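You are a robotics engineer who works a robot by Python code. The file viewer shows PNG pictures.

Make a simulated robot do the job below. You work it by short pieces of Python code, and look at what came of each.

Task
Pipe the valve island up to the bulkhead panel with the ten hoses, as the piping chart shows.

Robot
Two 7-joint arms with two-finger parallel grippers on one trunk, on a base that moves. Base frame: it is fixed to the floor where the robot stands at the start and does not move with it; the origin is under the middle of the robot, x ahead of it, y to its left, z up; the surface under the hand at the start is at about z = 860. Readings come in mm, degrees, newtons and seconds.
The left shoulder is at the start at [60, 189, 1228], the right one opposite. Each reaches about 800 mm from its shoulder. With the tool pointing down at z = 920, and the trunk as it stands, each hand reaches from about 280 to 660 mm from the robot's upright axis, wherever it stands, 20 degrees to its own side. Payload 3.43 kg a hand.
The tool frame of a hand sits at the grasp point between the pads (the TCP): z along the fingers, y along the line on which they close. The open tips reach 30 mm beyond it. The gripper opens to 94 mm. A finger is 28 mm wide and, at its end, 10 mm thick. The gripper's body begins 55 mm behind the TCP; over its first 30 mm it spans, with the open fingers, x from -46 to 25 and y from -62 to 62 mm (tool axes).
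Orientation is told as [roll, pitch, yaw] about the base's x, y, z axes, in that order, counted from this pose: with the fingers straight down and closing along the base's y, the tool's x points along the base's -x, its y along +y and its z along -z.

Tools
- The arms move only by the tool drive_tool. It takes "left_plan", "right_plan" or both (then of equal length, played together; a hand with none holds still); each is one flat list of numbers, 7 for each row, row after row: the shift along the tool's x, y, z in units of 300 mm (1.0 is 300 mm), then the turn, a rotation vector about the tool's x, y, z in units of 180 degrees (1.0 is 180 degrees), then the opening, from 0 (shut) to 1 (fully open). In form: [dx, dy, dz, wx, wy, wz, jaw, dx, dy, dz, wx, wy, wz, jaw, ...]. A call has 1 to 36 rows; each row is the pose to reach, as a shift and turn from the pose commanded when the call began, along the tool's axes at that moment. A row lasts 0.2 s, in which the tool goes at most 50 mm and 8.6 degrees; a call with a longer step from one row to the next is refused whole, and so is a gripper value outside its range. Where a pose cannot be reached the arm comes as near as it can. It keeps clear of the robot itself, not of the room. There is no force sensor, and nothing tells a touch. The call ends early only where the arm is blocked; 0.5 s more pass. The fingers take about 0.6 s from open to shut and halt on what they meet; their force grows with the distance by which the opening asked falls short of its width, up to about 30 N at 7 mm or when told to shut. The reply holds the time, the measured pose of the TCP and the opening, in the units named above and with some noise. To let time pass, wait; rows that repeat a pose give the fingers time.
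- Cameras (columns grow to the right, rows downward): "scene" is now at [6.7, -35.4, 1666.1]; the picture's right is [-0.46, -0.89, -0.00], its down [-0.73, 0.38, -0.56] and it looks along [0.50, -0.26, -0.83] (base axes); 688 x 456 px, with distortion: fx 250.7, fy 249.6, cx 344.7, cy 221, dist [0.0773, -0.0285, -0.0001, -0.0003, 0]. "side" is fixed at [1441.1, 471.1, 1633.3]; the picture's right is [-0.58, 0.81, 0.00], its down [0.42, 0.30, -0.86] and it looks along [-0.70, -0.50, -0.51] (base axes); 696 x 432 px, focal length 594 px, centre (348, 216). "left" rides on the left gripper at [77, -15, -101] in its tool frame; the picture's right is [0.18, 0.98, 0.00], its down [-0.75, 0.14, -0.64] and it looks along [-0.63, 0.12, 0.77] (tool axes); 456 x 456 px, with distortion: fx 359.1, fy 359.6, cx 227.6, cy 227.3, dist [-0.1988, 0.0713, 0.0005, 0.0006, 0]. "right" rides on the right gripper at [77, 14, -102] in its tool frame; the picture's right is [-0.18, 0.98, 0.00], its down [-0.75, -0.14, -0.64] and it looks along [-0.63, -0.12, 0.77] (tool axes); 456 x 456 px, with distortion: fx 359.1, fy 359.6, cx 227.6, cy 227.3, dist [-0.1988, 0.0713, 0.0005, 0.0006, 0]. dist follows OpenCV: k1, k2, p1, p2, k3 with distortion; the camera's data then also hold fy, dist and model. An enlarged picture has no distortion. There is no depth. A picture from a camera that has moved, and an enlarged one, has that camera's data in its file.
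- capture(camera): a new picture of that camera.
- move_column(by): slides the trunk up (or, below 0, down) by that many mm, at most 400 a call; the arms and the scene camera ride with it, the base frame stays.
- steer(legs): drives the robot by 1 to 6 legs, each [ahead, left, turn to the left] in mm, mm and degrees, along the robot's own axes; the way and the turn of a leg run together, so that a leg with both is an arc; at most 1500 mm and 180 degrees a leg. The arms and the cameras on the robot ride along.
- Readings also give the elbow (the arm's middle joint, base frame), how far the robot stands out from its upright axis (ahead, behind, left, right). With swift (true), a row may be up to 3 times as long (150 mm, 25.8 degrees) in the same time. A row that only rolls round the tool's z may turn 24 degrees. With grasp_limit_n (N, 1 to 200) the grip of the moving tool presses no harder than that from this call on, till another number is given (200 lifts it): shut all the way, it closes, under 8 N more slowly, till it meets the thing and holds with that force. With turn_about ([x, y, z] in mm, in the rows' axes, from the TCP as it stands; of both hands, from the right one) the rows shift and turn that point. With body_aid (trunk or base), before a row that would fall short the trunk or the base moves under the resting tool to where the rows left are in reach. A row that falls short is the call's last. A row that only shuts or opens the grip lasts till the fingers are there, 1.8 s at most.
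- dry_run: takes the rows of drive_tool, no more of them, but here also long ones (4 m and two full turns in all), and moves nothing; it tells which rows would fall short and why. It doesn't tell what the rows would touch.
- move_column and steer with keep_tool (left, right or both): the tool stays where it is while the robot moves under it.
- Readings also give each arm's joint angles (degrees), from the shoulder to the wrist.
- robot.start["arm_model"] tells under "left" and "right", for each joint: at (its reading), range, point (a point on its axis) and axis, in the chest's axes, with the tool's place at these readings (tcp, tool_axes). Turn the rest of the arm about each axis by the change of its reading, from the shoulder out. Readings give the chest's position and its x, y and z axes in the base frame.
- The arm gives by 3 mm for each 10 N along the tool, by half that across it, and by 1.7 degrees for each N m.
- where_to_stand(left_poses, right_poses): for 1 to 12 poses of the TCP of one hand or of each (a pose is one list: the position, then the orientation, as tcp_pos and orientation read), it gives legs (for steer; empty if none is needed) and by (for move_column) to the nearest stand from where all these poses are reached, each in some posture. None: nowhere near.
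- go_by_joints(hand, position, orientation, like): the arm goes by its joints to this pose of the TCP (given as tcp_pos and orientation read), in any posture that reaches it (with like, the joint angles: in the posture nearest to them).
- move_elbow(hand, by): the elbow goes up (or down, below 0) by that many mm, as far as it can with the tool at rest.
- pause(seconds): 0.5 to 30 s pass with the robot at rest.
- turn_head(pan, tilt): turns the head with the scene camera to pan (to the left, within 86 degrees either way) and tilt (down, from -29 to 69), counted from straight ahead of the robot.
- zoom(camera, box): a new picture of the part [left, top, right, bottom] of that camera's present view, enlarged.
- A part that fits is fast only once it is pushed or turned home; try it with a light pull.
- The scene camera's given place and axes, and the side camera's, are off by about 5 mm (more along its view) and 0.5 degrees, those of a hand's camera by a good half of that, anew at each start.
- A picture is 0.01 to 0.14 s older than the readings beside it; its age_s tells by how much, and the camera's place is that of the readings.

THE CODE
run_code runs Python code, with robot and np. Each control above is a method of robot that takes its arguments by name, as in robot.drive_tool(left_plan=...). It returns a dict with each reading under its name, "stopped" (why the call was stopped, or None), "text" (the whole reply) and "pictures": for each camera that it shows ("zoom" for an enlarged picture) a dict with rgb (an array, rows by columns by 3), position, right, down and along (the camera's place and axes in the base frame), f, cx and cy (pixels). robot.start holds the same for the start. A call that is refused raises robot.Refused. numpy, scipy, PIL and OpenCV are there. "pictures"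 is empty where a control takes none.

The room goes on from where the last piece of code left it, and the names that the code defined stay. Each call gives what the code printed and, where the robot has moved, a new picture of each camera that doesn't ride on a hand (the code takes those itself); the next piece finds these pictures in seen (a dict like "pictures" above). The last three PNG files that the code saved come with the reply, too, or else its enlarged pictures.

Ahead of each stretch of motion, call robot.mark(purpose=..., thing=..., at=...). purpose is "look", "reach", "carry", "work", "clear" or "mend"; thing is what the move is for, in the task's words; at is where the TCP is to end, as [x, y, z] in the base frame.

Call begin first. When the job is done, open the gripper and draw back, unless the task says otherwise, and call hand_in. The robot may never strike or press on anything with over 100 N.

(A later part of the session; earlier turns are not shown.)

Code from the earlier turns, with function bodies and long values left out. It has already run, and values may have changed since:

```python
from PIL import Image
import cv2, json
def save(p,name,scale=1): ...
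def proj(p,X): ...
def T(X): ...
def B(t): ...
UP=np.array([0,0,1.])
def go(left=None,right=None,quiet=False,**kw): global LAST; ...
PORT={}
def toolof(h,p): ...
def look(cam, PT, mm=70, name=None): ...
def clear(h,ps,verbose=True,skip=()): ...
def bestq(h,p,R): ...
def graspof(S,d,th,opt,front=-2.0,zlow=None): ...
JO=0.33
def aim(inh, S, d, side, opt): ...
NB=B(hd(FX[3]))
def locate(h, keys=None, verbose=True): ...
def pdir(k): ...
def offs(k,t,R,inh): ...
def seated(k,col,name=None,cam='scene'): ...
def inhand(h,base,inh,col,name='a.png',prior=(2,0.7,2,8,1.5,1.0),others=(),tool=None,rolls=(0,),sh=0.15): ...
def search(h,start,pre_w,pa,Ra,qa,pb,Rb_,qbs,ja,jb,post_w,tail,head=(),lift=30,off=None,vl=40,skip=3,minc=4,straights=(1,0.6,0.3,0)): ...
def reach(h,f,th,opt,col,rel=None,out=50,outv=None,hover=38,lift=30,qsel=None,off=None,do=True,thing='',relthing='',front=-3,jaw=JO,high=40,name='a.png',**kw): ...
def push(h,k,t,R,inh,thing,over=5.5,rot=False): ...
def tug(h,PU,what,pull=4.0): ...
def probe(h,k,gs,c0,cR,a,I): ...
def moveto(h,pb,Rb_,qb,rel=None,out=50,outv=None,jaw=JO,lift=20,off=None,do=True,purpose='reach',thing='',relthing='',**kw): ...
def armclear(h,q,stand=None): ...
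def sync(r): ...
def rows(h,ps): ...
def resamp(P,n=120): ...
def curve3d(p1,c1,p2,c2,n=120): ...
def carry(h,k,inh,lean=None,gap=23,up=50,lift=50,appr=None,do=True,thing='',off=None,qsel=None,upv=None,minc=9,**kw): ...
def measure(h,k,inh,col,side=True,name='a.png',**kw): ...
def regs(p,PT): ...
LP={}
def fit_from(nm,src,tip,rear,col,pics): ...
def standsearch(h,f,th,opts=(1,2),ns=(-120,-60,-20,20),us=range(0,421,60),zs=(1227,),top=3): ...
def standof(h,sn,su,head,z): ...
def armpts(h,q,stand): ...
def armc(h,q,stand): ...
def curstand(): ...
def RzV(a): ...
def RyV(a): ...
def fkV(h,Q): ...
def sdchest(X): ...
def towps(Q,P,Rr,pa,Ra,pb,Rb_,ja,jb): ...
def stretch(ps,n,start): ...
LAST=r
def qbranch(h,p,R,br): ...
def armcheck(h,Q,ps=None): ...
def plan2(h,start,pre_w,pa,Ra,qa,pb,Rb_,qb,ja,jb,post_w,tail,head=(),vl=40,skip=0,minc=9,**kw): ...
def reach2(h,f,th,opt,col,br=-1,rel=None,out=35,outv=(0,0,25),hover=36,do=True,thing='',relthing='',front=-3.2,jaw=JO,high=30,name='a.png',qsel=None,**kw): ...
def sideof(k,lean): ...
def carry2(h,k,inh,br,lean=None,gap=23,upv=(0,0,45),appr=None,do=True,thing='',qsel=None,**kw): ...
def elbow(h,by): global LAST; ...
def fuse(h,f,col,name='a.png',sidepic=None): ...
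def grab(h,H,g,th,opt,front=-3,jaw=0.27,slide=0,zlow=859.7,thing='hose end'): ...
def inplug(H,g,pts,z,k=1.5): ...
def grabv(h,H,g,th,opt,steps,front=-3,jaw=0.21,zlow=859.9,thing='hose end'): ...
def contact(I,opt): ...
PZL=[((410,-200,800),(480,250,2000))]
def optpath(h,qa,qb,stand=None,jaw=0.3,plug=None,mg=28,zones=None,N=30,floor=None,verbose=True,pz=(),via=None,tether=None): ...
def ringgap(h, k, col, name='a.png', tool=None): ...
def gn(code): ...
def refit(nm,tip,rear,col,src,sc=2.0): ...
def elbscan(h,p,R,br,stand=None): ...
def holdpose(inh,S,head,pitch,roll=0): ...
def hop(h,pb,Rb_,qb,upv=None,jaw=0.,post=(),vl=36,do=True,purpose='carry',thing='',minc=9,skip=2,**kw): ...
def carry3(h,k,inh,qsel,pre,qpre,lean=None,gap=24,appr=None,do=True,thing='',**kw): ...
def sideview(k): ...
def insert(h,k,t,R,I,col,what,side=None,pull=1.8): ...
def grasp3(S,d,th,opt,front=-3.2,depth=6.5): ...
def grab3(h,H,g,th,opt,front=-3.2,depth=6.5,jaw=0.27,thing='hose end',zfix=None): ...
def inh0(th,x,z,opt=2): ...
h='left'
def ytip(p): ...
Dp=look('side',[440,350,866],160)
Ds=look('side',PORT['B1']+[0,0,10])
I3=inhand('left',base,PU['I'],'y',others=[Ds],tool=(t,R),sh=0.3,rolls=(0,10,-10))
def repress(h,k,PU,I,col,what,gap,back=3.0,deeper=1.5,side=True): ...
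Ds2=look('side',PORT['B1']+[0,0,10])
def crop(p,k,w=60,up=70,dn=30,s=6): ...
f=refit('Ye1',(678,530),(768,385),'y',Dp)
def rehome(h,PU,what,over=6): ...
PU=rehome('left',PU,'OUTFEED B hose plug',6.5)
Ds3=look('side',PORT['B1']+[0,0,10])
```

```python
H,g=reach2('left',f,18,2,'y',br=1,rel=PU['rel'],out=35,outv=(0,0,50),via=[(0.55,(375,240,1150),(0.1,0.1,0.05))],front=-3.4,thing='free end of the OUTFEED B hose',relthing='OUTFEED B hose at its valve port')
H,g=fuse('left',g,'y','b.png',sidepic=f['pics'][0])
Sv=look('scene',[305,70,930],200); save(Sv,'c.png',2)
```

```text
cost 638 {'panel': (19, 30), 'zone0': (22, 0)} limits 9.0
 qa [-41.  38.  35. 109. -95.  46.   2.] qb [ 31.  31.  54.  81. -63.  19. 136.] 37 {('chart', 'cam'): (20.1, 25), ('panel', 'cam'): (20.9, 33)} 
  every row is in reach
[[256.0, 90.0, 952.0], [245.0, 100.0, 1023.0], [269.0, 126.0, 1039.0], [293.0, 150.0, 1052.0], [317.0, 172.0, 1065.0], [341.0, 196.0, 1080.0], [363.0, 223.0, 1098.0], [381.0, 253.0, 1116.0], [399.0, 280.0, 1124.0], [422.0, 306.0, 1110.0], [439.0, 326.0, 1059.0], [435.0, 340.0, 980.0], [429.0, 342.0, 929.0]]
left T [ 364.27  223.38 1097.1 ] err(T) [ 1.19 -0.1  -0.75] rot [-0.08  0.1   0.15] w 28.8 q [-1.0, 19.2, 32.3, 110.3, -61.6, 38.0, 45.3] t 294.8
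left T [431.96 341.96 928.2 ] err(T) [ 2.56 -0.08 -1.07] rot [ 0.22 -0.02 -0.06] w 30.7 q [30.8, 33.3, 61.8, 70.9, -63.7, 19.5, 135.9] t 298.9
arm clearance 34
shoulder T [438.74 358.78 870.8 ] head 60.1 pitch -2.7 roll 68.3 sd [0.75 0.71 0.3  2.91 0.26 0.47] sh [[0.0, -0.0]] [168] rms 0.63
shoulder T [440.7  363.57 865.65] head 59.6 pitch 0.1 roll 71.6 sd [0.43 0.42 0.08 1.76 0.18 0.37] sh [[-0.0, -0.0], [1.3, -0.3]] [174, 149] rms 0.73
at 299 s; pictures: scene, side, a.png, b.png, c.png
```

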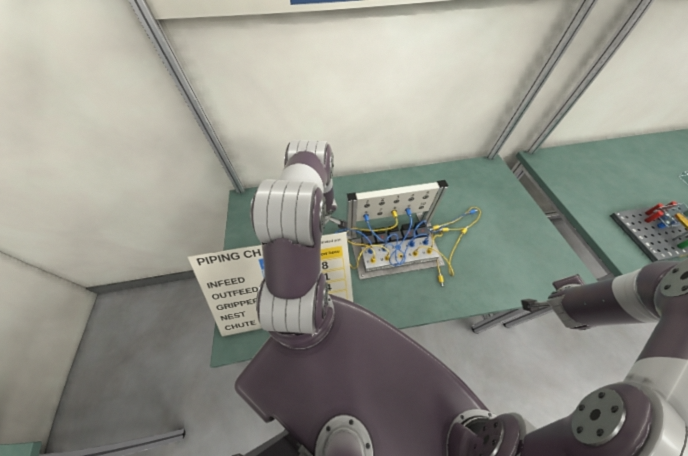

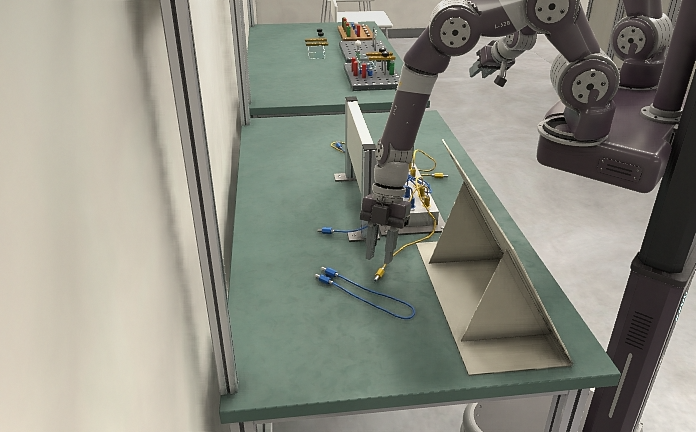

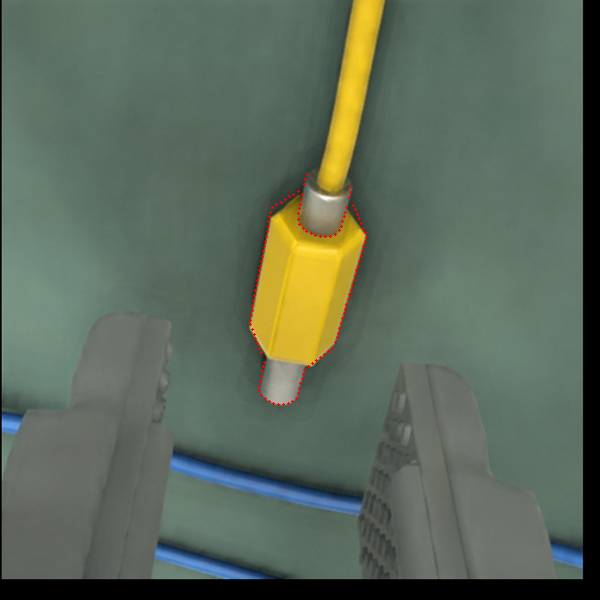

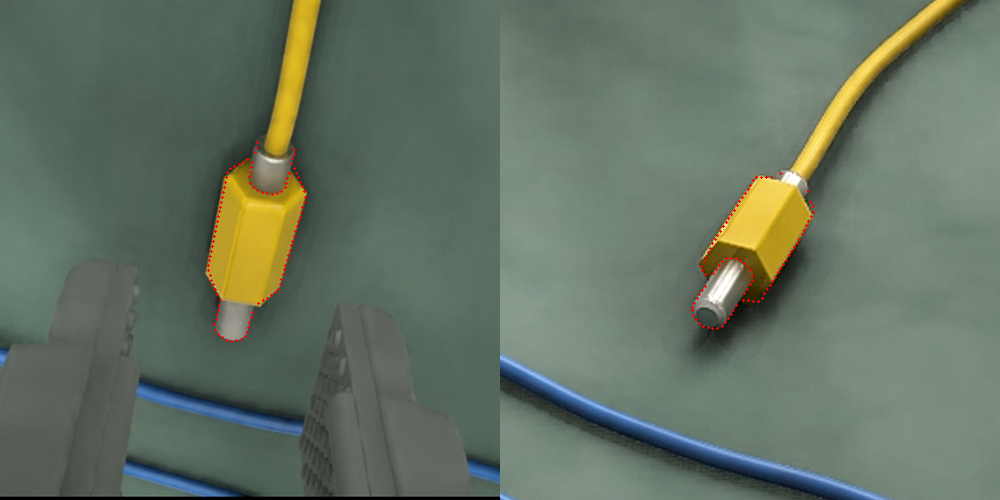

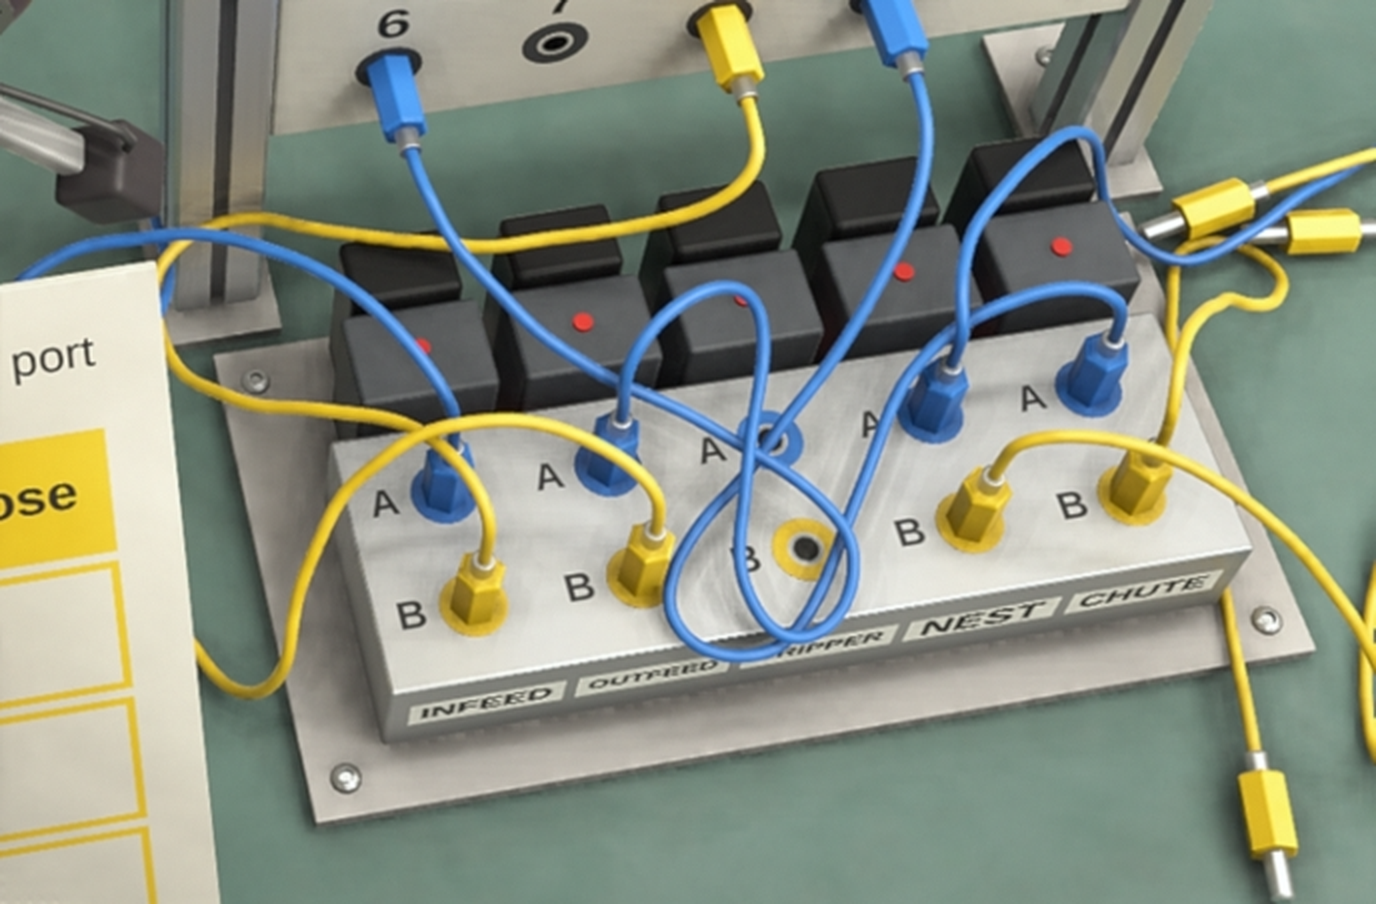

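```python
INH=grab('left',H,g,18,2,front=-3.6,jaw=0.26,thing='free end of the OUTFEED B hose')
base=robot.capture(camera='left')['pictures']['left']; Ds=look('side',T(g['t']))
INH=inhand('left',base,INH,'y',rolls=(0,20,40),others=[Ds],tool=toolof(h,base),sh=1.5); contact(INH,2); print(armc('left',LAST['left_joint angles'],curstand()))
r_=carry2('left',1,INH,1,lean=0,gap=24,upv=(0,5,50),appr=[(-22,10,35),(-13,2,6)],do=False,pz=PZL,via=[(0.6,(375,240,1140),(0.1,0.1,0.05))],tether=(PORT['B1']+[0,0,50],370))
tp,tR=aim(INH,B(PORT[1]),NB,sideof(1,0),0); clear('left',[(tp,tR,0.13)]); elbscan('left',tp,tR,1)
```

```text
5 every row is in reach
left T [425.87 342.01 891.6 ] err(T) [ 0.8   0.08 -0.87] rot [ 0.26 -0.15 -0.14] w 13.7 q [30.4, 38.0, 67.1, 62.4, -68.1, 19.0, 140.4] t 300.5
in hand [-17.49  -0.57  34.  ] theta 18.2 yaw -1.5 tip [-30.79  -0.93  38.37] sd [0.87 0.59 0.32 1.76 0.26 0.48] [27, 122] rms 0.66 [[1.8, -0.1]]
axis above low corner 5.9, low corner at -30.9, contact to -12.8, front corner -4.9
18
to [(38, [1, 22, 30, 108, -62, 14, 105]), (38, [1, 22, 30, 108, 118, -14, -75])]
  cost 97 {} limits 26.0
 qa [ 31.  29.  64.  73. -64.  19. 135.] qb [  0.  16.  26. 116. -56.  16. 100.] 17 {} 
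  every row is in reach
[[425.0, 343.0, 902.0], [424.0, 334.0, 992.0], [408.0, 294.0, 1080.0], [367.0, 229.0, 1119.0], [352.0, 163.0, 1110.0], [372.0, 143.0, 1077.0]]
clearance<25: {('panel', 'tip'): (3.7, 0), ('panel', 'body'): (12.6, 0)}
{15: (117, 24), 30: (117, 35), 45: (117, 31), 60: (117, 21), 75: (117, 13), 90: (117, 4)}
at 301 s; pictures: scene, side, a.png
```

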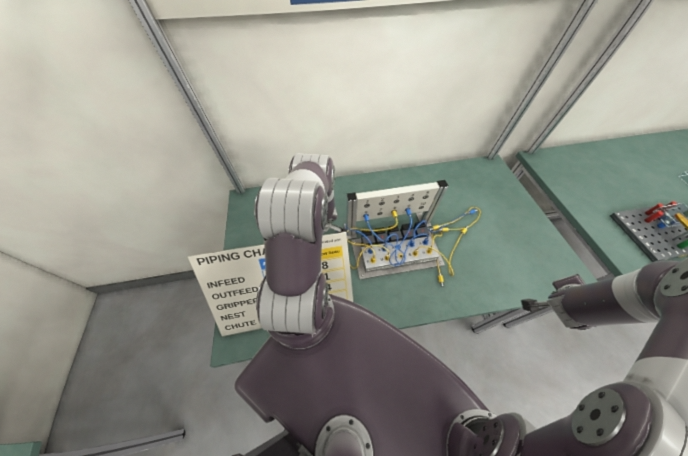

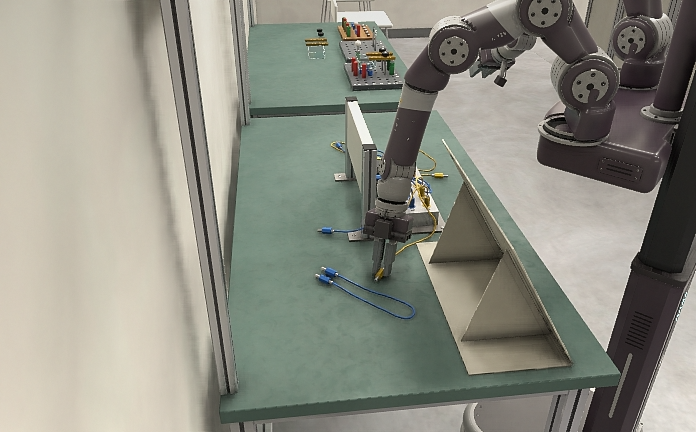

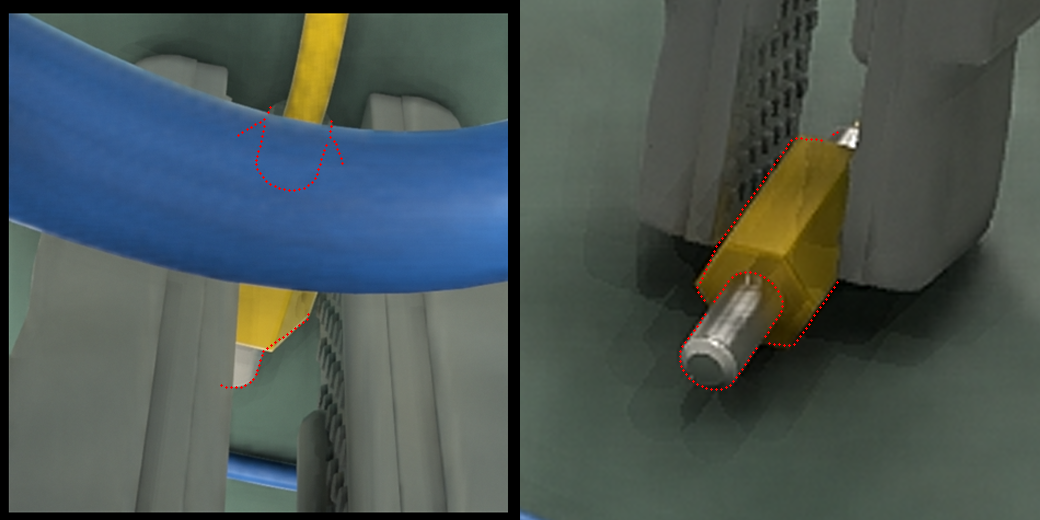

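```python
ok=carry2('left',1,INH,1,lean=0,gap=24,upv=(2,3,55),appr=[(-22,10,35),(-13,2,6)],pz=PZL,via=[(0.6,(375,240,1140),(0.1,0.1,0.05))],tether=(PORT['B1']+[0,0,50],370),thing='OUTFEED B hose to bulkhead port 1')
if ok is True:
    t,R,base=locate('left'); Ds=sideview(1)
    I=inhand('left',base,INH,'y',others=[Ds],tool=(t,R),rolls=(0,20,40),sh=1.5); offs(1,t,R,I); contact(I,2)
    Dp=look('side',[370,170,950],300); save(Dp,'b.png',2)
```

```text
to [(38, [1, 22, 30, 108, -62, 14, 105]), (38, [1, 22, 30, 108, 118, -14, -75])]
  cost 95 {} limits 27.0
 qa [ 31.  29.  61.  75. -64.  19. 135.] qb [  0.  16.  26. 116. -56.  16. 100.] 17 {} 
  every row is in reach
[[425.0, 342.0, 902.0], [422.0, 334.0, 994.0], [409.0, 296.0, 1078.0], [368.0, 229.0, 1119.0], [352.0, 165.0, 1110.0], [372.0, 143.0, 1077.0]]
left T [ 374.47  142.11 1075.8 ] err(T) [ 0.5  -0.44  0.11] rot [0.01 0.08 0.04] w 13.6 q [1.7, 13.7, 44.1, 98.2, -50.2, 16.2, 92.6] t 304.4
ports [(1, 0.5), (2, 1.0), (7, 1.0), (3, 0.9)] corr T [ 0.23 -0.09 -0.2 ] [-0.07  0.08 -0.05] res [-0.1, 0.2, 0.1, 0.2, -0.2, -0.1, 0.1, -0.1]
in hand [-17.8   -0.08  34.11] theta 19.3 yaw -0.4 tip [-31.02  -0.18  38.73] sd [0.78 0.6  0.09 2.03 0.21 0.41] [74, 83] rms 0.71 [[0.3, -0.7]]
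tip - port (T) [-8.99  0.42 -0.54] gap of shoulder 23.09 tilt [-0.02  1.04 -1.2 ]
axis above low corner 6.5, low corner at -31.1, contact to -12.4, front corner -5.2
at 304 s; pictures: scene, side, a.png, b.png
```

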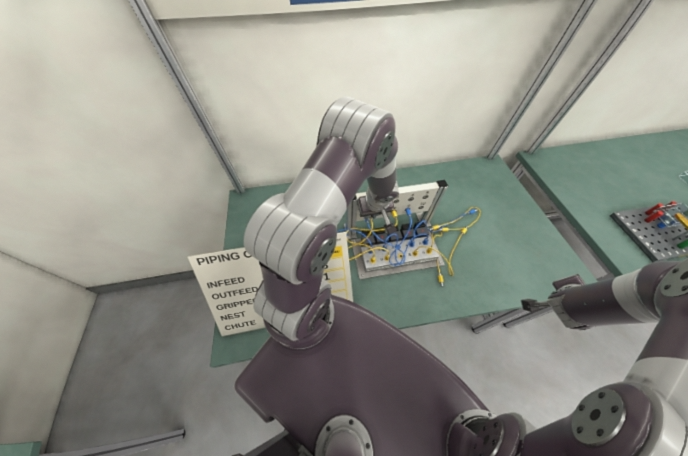

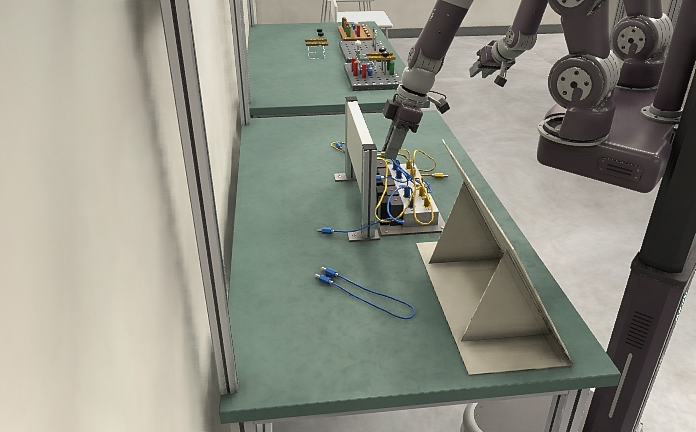

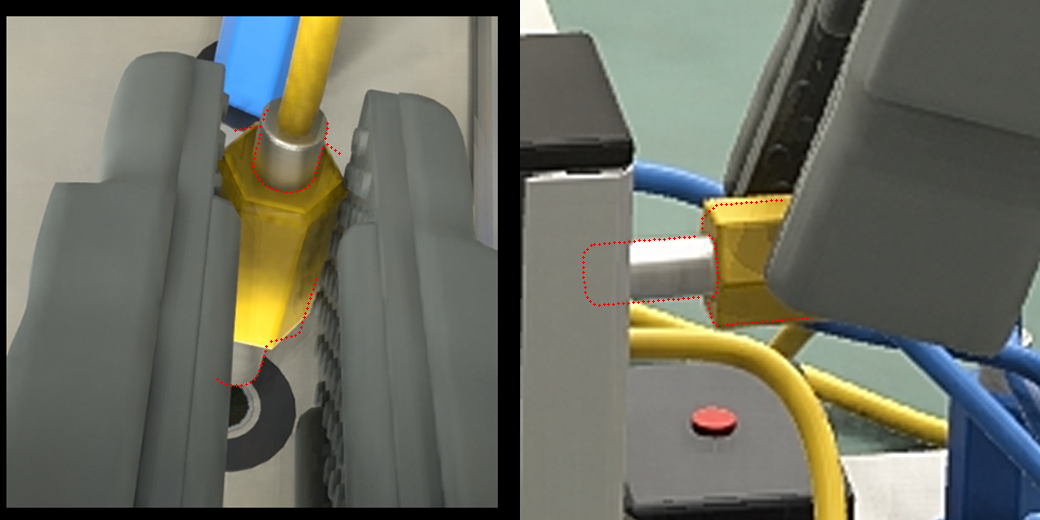

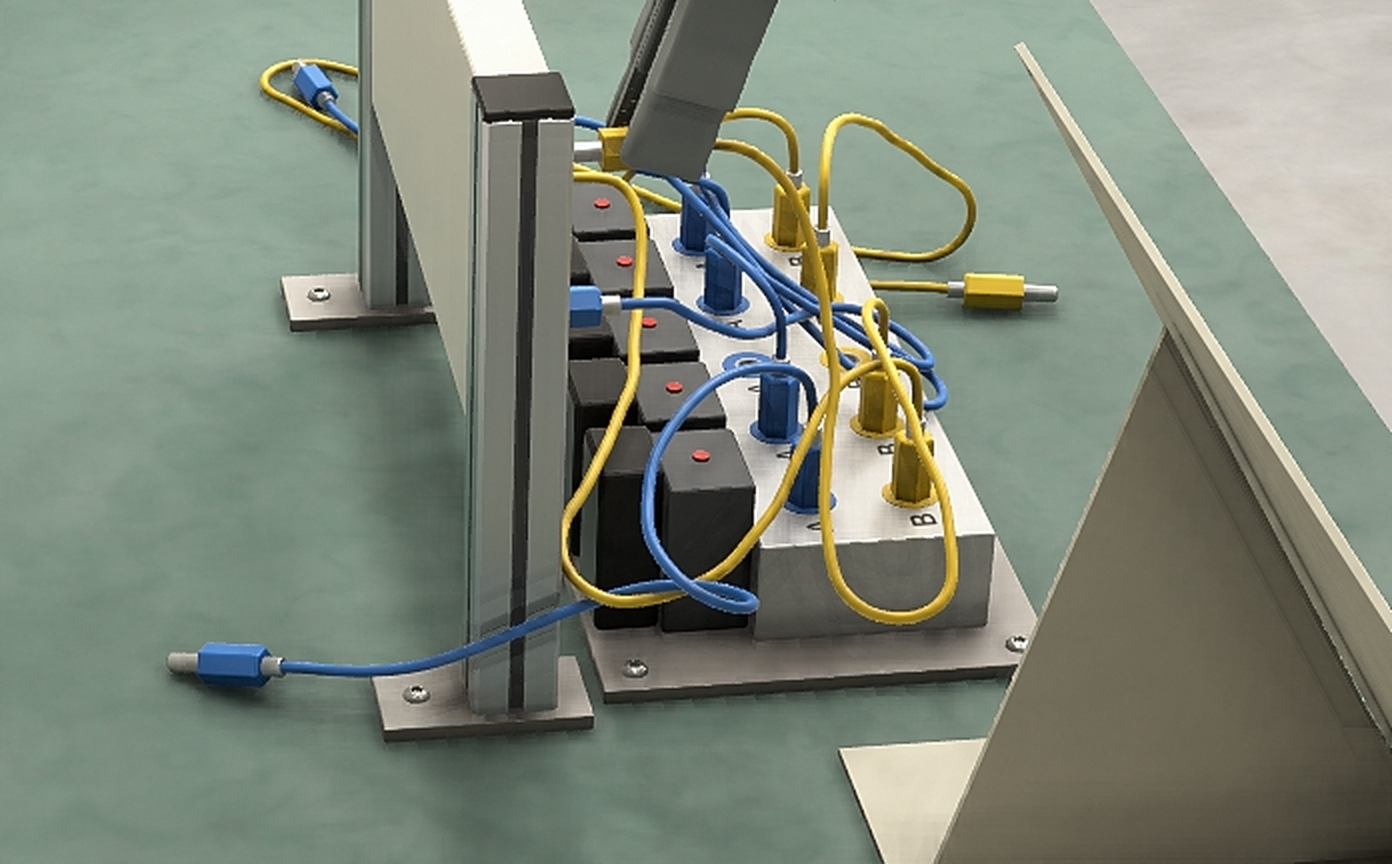

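```python
I=inhand('left',base,I,'y',others=[Ds],tool=(t,R),rolls=(0,10,20,30,40,50),sh=1.5,name='b.png'); offs(1,t,R,I)
PU=insert('left',1,t,R,I,'y','OUTFEED B hose into bulkhead port 1',pull=1.6)
print({k:v for k,v in PU.items() if k in('gap','gap0','mv','fail')})
```

```text
in hand [-18.16  -0.14  34.66] theta 19.3 yaw -0.3 tip [-31.38  -0.2   39.29] sd [0.73 0.5  0.25 2.49 0.26 0.4 ] [66, 90] rms 0.71 [[-0.2, -0.1]]
tip - port (T) [-8.47  0.41 -0.97] gap of shoulder 22.57 tilt [-0.03  1.21 -1.22]
ports [(1, 0.5), (2, 1.0), (7, 1.0), (3, 0.9)] corr T [0.39 0.37 0.  ] [-0.08  0.08 -0.04] res [0.1, 0.3, 0.1, 0.2, -0.2, -0.1, 0.1, -0.1]
in hand [-18.63   0.26  35.31] theta 19.1 yaw -0.0 tip [-31.86   0.25  39.89] sd [0.98 0.66 0.31 3.02 0.31 0.49] [61] rms 0.73 []
tip - port (T) [-2.83  0.16 -0.43] gap of shoulder 16.93 tilt [-0.    0.41  0.34]
halfway lag 1.1
home lag 5.0 w 13.6
ports [(2, 1.0), (7, 1.0)] corr T [-0.18  0.39  0.3 ] [-0.03  0.02  0.  ] res [0.0, 0.0, -0.0, -0.0]
in hand [-18.9    0.09  35.18] theta 18.3 yaw -0.4 tip [-32.19  -0.    39.58] sd [1.01 0.8  0.32 2.54 0.37 1.01] [52] rms 0.62 []
tip - port (T) [14.88  0.33  0.04] gap of shoulder -0.78 tilt [-0.   -0.02  0.7 ]
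GAP -0.78 (with the earlier in-hand pose -0.24)
pull: moved out 0.30 lag 2.4
{'gap': np.float64(-0.7762421268805446), 'gap0': np.float64(-0.235900610581738), 'mv': np.float64(0.2951730820046888)}
at 308 s; pictures: scene, side, b.png, a.png
```

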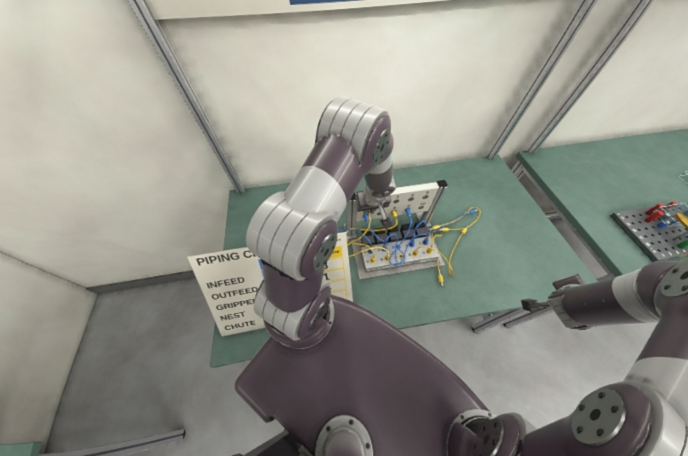

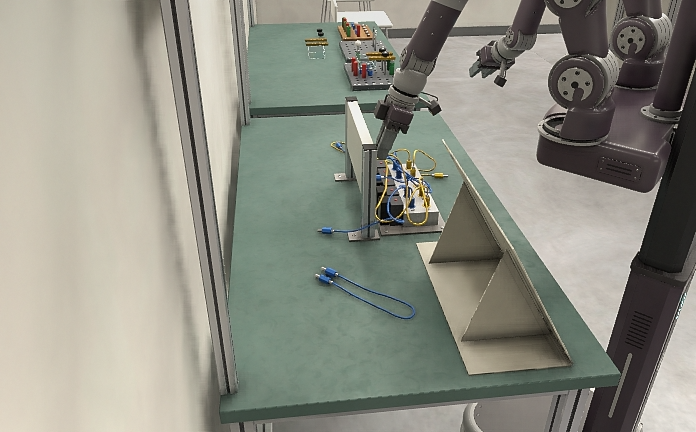

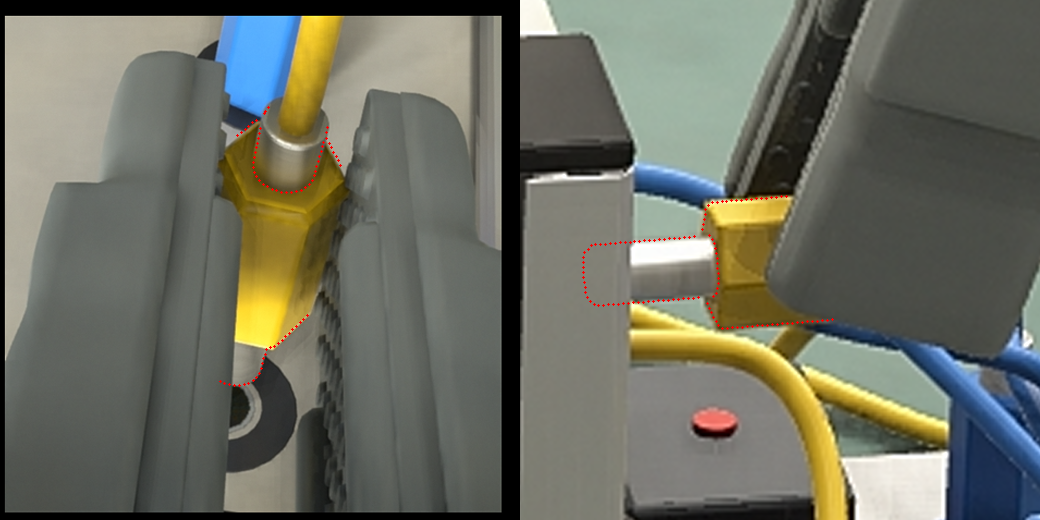

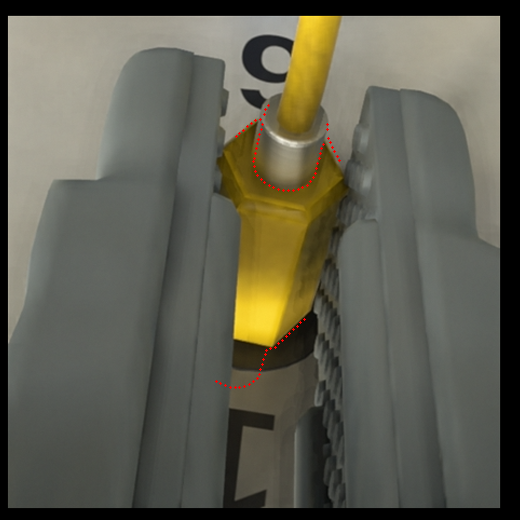

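```python
Dp=look('side',[530,370,866],120); save(Dp,'a.png',2)
for nm,S_ in (('Bd2',[550,325,866]),('Bd1',[566,348,866])):
    print(nm,(proj(Dp,B(S_))[0]*2).round())
```

```text
Bd2 [566. 293.]
Bd1 [488. 374.]
at 308 s; pictures: a.png
```

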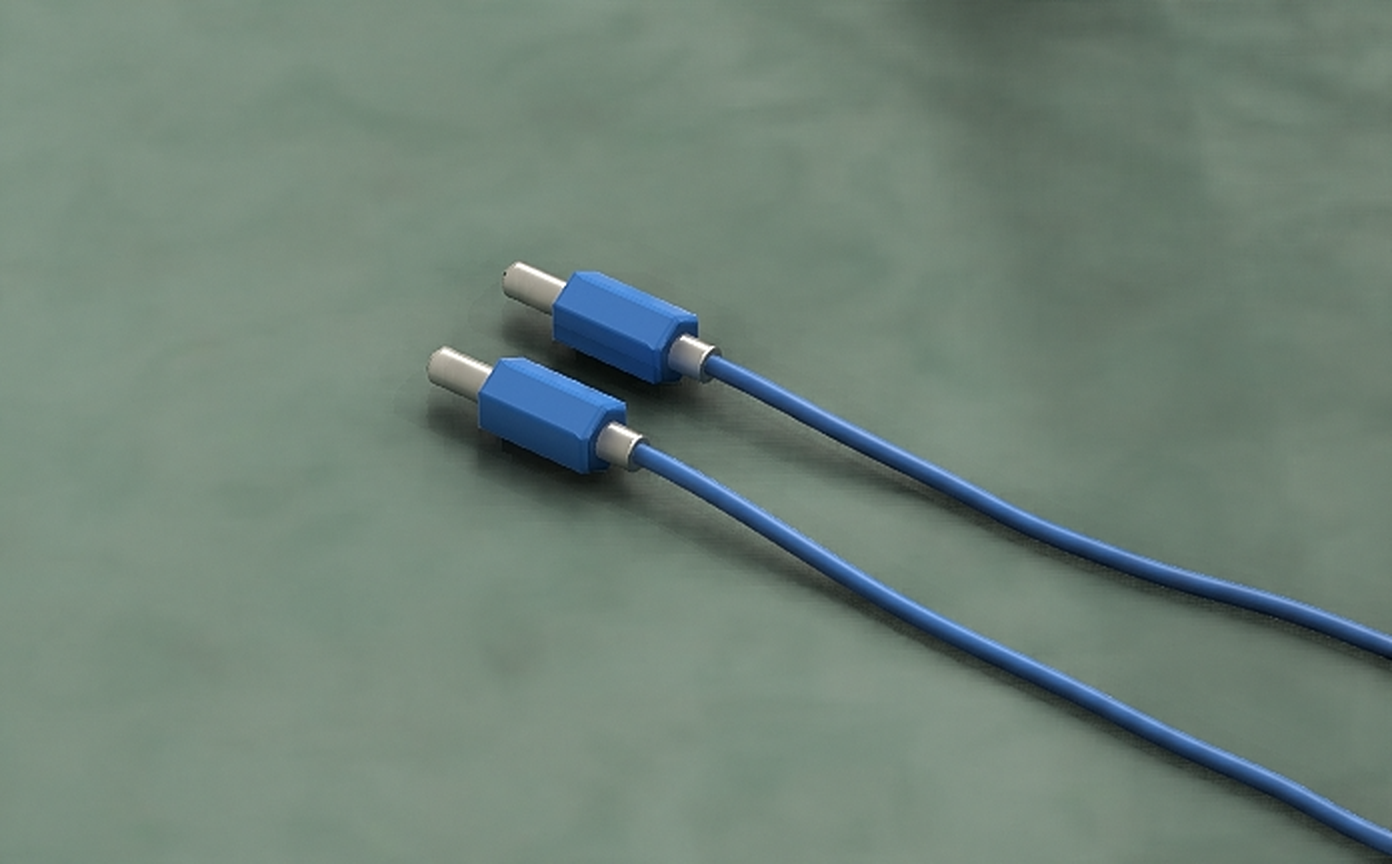

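```python
f2=refit('Bd2',(508,277),(712,363),'b',Dp); f1=refit('Bd1',(432,362),(638,450),'b',Dp)
d_=f1['R'][:,0]; v_=f2['t']-f1['t']; print('spacing',np.linalg.norm(v_-d_*(v_@d_)),'along',v_@d_)
for nm in ('Bd1','Bd2'):
    gp,gR=graspof(LP[nm]['t'],LP[nm]['R'][:,0],45,2,front=-4.5); print(nm,bestq('left',gp,gR)); elbscan('left',gp,gR,-1); clear('left',[(gp+UP*z,gR,JO) for z in (3,40,80)])
reach2('left',f2,45,2,'b',br=-1,rel=PU['rel'],out=40,outv=(-10,0,15),via=[(0.4,(380,240,1160),(0.1,0.1,0.05))],do=False,front=-4.5)
```

```text
Bd2 shoulder T [549.02 328.93 866.07] head -44.4 pitch -1.5 roll 18.4 sd [0.96 1.56 0.64 4.84 0.4  0.72] sh [[-0.0, -0.0]] [170] rms 0.58
Bd1 shoulder T [564.58 354.61 867.07] head -43.7 pitch -1.6 roll 19.4 sd [2.18 3.84 0.24 4.89 0.35 0.83] sh [[-0.0, 0.0]] [171] rms 0.78
spacing 29.324429683521174 along 6.525976656267058
Bd1 [(17, [62, 53, 75, 26, 90, 38, -142]), (49, [62, 62, 45, 59, -75, -40, 19])]
{0: (54, 14), 15: (48, 29), 30: (44, 40), 45: (28, 44), 60: (11, 28), 75: (-8, 13), 90: (-15, 2)}
clearance<25: {('table', 'tip'): (3.5, 0), ('table', 'body'): (24.5, 0)}
Bd2 [(17, [59, 50, 77, 31, 98, 37, -148]), (49, [59, 63, 40, 70, -66, -41, 10])]
{0: (53, 16), 15: (48, 31), 30: (42, 41), 45: (30, 48), 60: (14, 31), 75: (0, 14), 90: (-18, 2)}
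clearance<25: {('table', 'tip'): (3.5, 0), ('table', 'body'): (24.5, 0)}
  cost 146 {} limits 21.0
 qa [  1.   8.  37. 105. -41.  20.  82.] qb [ 59.  50.  41.  80. -68. -40.  13.] 15 {} 
  every row is in reach
[[392.0, 143.0, 1085.0], [384.0, 200.0, 1142.0], [452.0, 276.0, 1131.0], [508.0, 321.0, 1044.0], [524.0, 353.0, 947.0]]
at 308 s; pictures: scene, side, 1131_zoom.png, 1133_zoom.png
```

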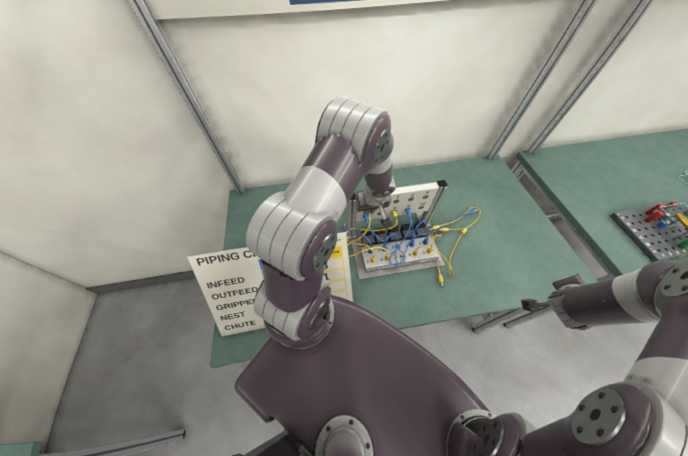

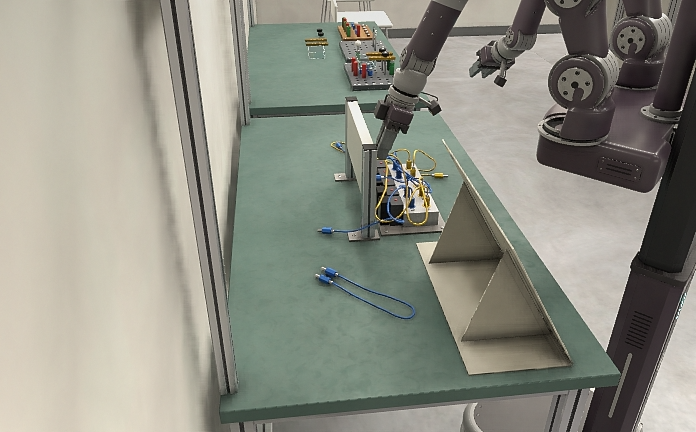

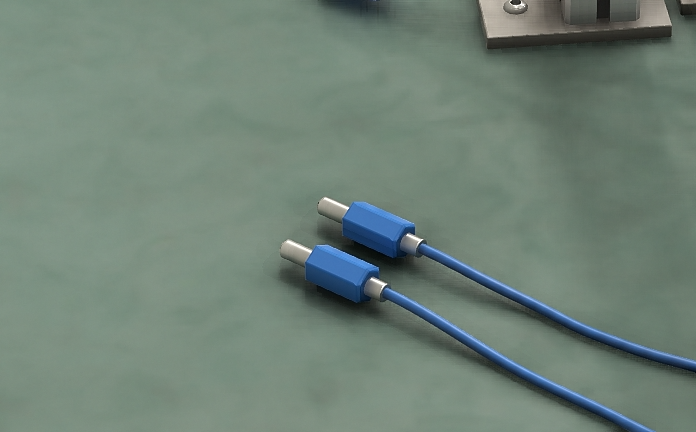

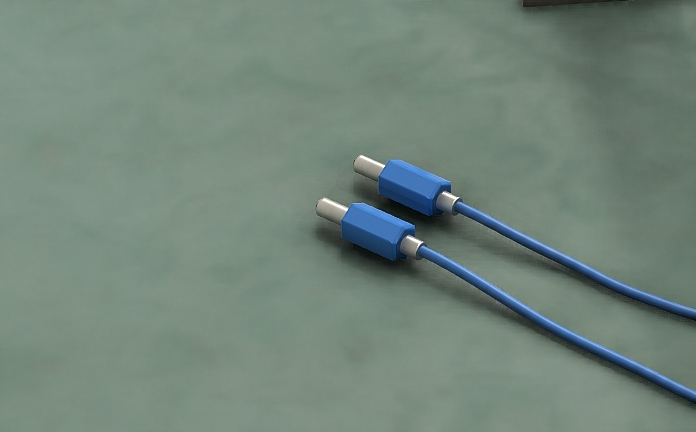

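```python
H,g=reach2('left',f2,45,2,'b',br=-1,rel=PU['rel'],out=40,outv=(-10,0,15),via=[(0.4,(380,240,1160),(0.1,0.1,0.05))],front=-4.5,jaw=0.28,thing='blue hose end for GRIPPER A',relthing='OUTFEED B hose at bulkhead port 1')
H,g=fuse('left',g,'b','b.png',sidepic=f2['pics'][0])
Sv=look('scene',[305,40,930],120); save(Sv,'c.png',2)
seated(1,'y'); seated(6,'b')
```

```text
cost 138 {} limits 19.0
 qa [  1.   8.  37. 105. -41.  20.  82.] qb [ 59.  50.  41.  80. -68. -40.  13.] 15 {('panel', 'tip'): (24.9, 2)} 
  every row is in reach
[[391.0, 143.0, 1086.0], [381.0, 195.0, 1140.0], [453.0, 270.0, 1129.0], [508.0, 313.0, 1047.0], [524.0, 352.0, 948.0]]
left T [524.21 353.57 927.2 ] err(T) [ 0.43 -0.09 -0.2 ] rot [-0.03  0.17 -0.02] w 26.2 q [58.6, 48.4, 53.9, 64.8, -71.0, -39.3, 17.5] t 313.5
arm clearance 33
shoulder T [548.2  329.54 866.52] head -42.8 pitch -0.7 roll 31.3 sd [0.89 0.21 0.34 1.19 0.32 0.27] sh [[0.0, -0.0]] [145] rms 0.60
shoulder T [549.04 328.59 865.91] head -43.3 pitch -0.6 roll 27.6 sd [0.67 0.16 0.29 1.08 0.23 0.26] sh [[-0.0, 0.0], [0.1, 0.1]] [144, 172] rms 0.67
1 gap -0.80 sd 0.38 5 [99]
6 gap -0.61 sd 0.34 5 [96]
at 314 s; pictures: scene, side, a.png, b.png, c.png
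```

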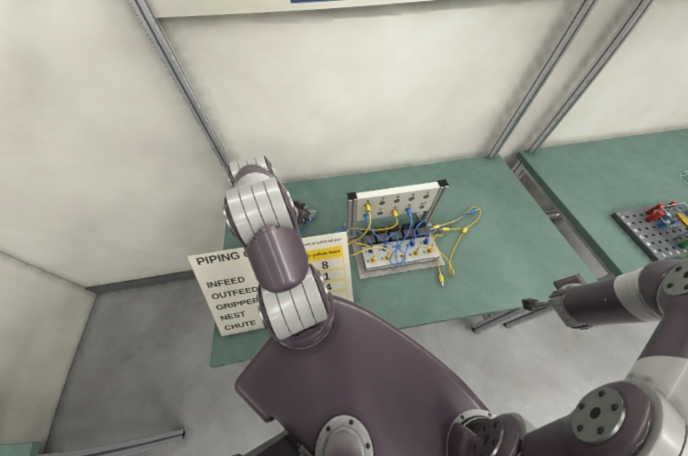

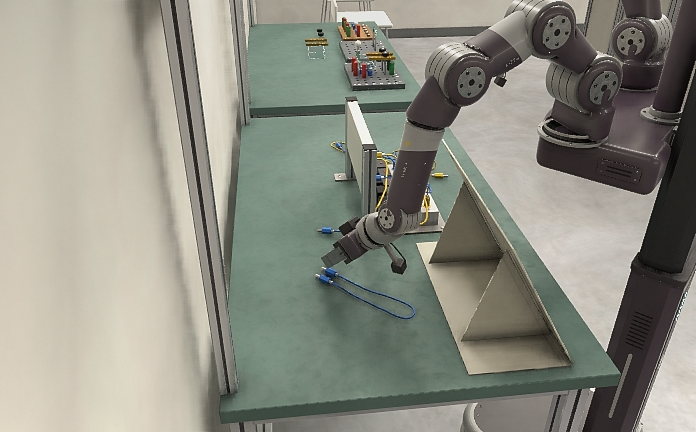

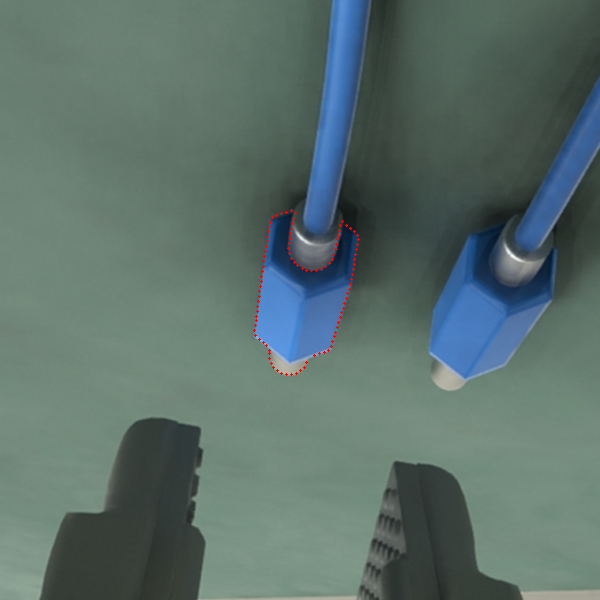

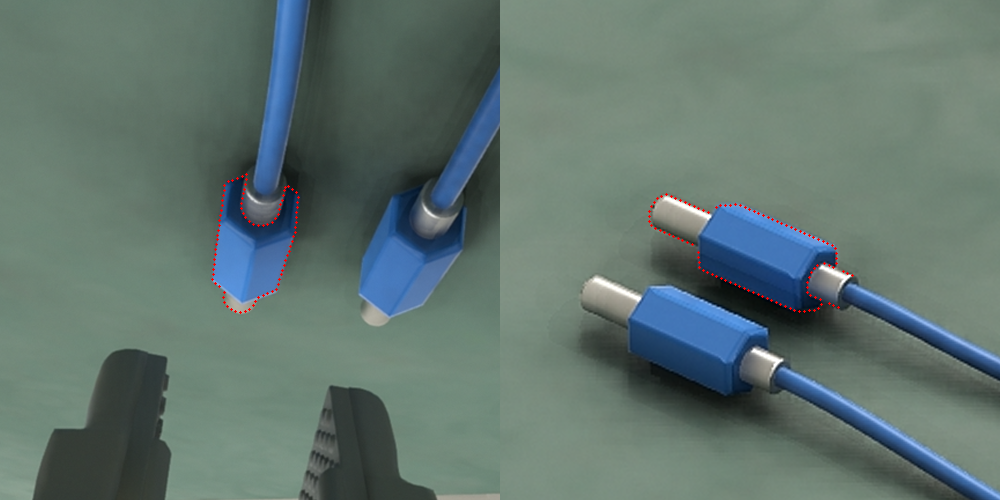

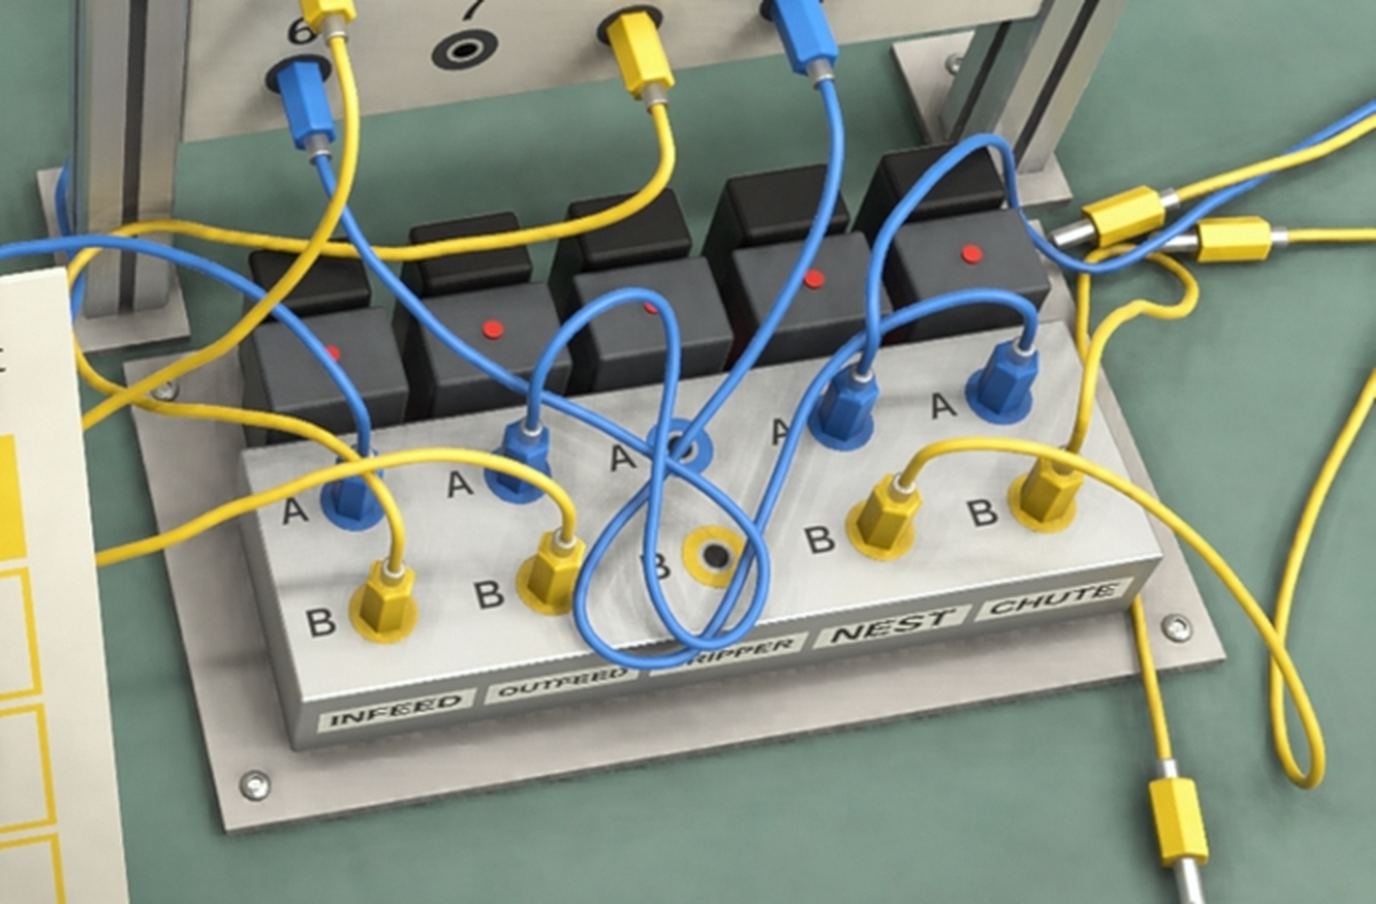

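```python
INH=grab('left',H,g,45,2,front=-4.4,jaw=0.21,thing='blue hose end for GRIPPER A')
base=robot.capture(camera='left')['pictures']['left']
INH=inhand('left',base,INH,'b',rolls=(0,30)); contact(INH,2); print(armc('left',LAST['left_joint angles'],curstand()))
for S_ in ((440,420,1310),(460,420,1310)):
  for head in (-90,-75,-60,-45):
        p_,R_=holdpose(INH,S_,head,0); print(S_,head,bestq(h,p_,R_))
```

```text
5 every row is in reach
left T [524.28 351.88 890.8 ] err(T) [0.65 1.18 0.2 ] rot [-0.14 -0.15 -0.21] w 12.0 q [58.0, 56.1, 53.5, 58.8, -67.6, -39.8, 15.1] t 315.2
in hand [-7.18  0.02 42.11] theta 45.7 yaw -0.3 tip [-16.95  -0.05  52.14] sd [1.12 0.15 0.31 2.06 0.55 0.34] [56] rms 0.57 []
axis above low corner 6.5, low corner at -23.2, contact to -16.9, front corner -4.1
23
(440, 420, 1310) -90 [(-38, [77, 24, 7, 83, 38, 93, -129]), (19, [77, 17, 21, 74, -142, -95, 53])]
(440, 420, 1310) -75 [(-28, [80, 14, 12, 92, 43, 83, -123]), (25, [80, 8, 25, 83, -137, -85, 59])]
(440, 420, 1310) -60 [(-17, [81, 7, 10, 105, 48, 72, -117]), (19, [81, 7, 10, 105, -132, -72, 63])]
(440, 420, 1310) -45 [(-6, [81, -3, 14, 113, 54, 61, -110]), (15, [81, -3, 14, 113, -126, -61, 70])]
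(460, 420, 1310) -90 [(-39, [75, 28, 5, 79, 38, 94, -126]), (19, [75, 21, 20, 69, -142, -96, 55])]
(460, 420, 1310) -75 [(-28, [78, 15, 15, 86, 43, 84, -120]), (27, [78, 10, 27, 77, -137, -85, 61])]
(460, 420, 1310) -60 [(-16, [79, 18, -6, 110, 49, 71, -116]), (24, [79, 7, 16, 97, -132, -72, 65])]
(460, 420, 1310) -45 [(-4, [79, 3, 8, 113, 54, 60, -109]), (17, [79, 3, 8, 113, -126, -60, 71])]
at 315 s; pictures: scene, side, a.png
```

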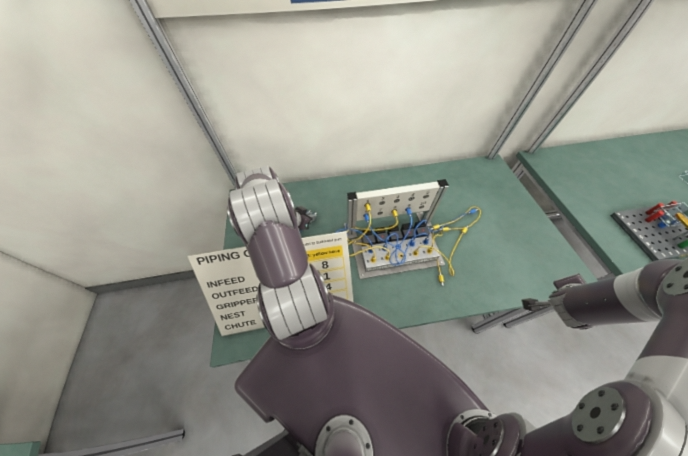

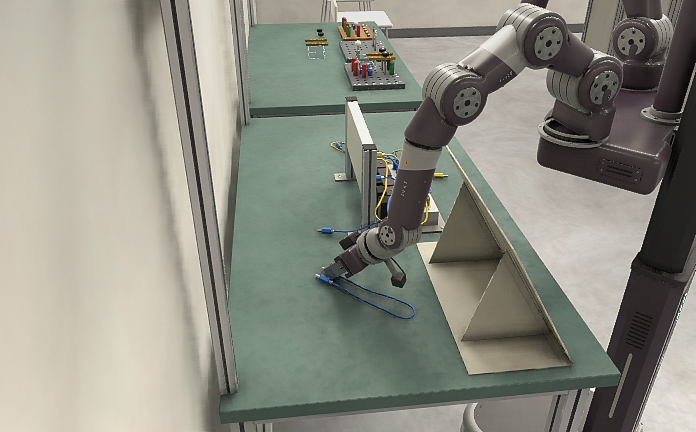

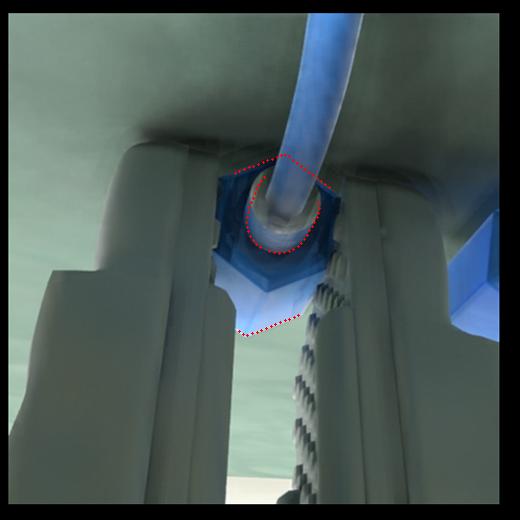

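```python
pH,RH=holdpose(INH,(452,415,1308),-72,0)
ok=hop('left',pH,RH,[78,10,27,77,-137,-85,61],upv=(0,5,50),plug=INH,thing='GRIPPER A hose, lifted so that its free end trails to the clear patch')
Dp=look('side',[480,430,950],420); save(Dp,'c.png',1)
Ds=look('side',[310,40,930],100); save(Ds,'a.png',2)
Sv=look('scene',[310,40,930],100); save(Sv,'b.png',2)
```

```text
cost 106 {'arm': (24, 0)} limits 24.0
 qa [ 58.  45.  57.  65. -71. -39.  19.] qb [  78.    6.   28.   82. -136.  -82.   61.] 16 {} 
  every row is in reach
[[524.0, 352.0, 899.0], [516.0, 370.0, 997.0], [499.0, 396.0, 1098.0], [480.0, 417.0, 1188.0], [456.0, 438.0, 1281.0], [441.0, 448.0, 1332.0]]
left T [ 442.15  448.92 1332.3 ] err(T) [1.08 0.49 0.05] rot [-0.05 -0.03  0.13] w 12.0 q [78.8, 10.4, 18.5, 88.6, -135.6, -81.3, 60.1] t 318.7
at 320 s; pictures: scene, side, c.png, a.png, b.png
```

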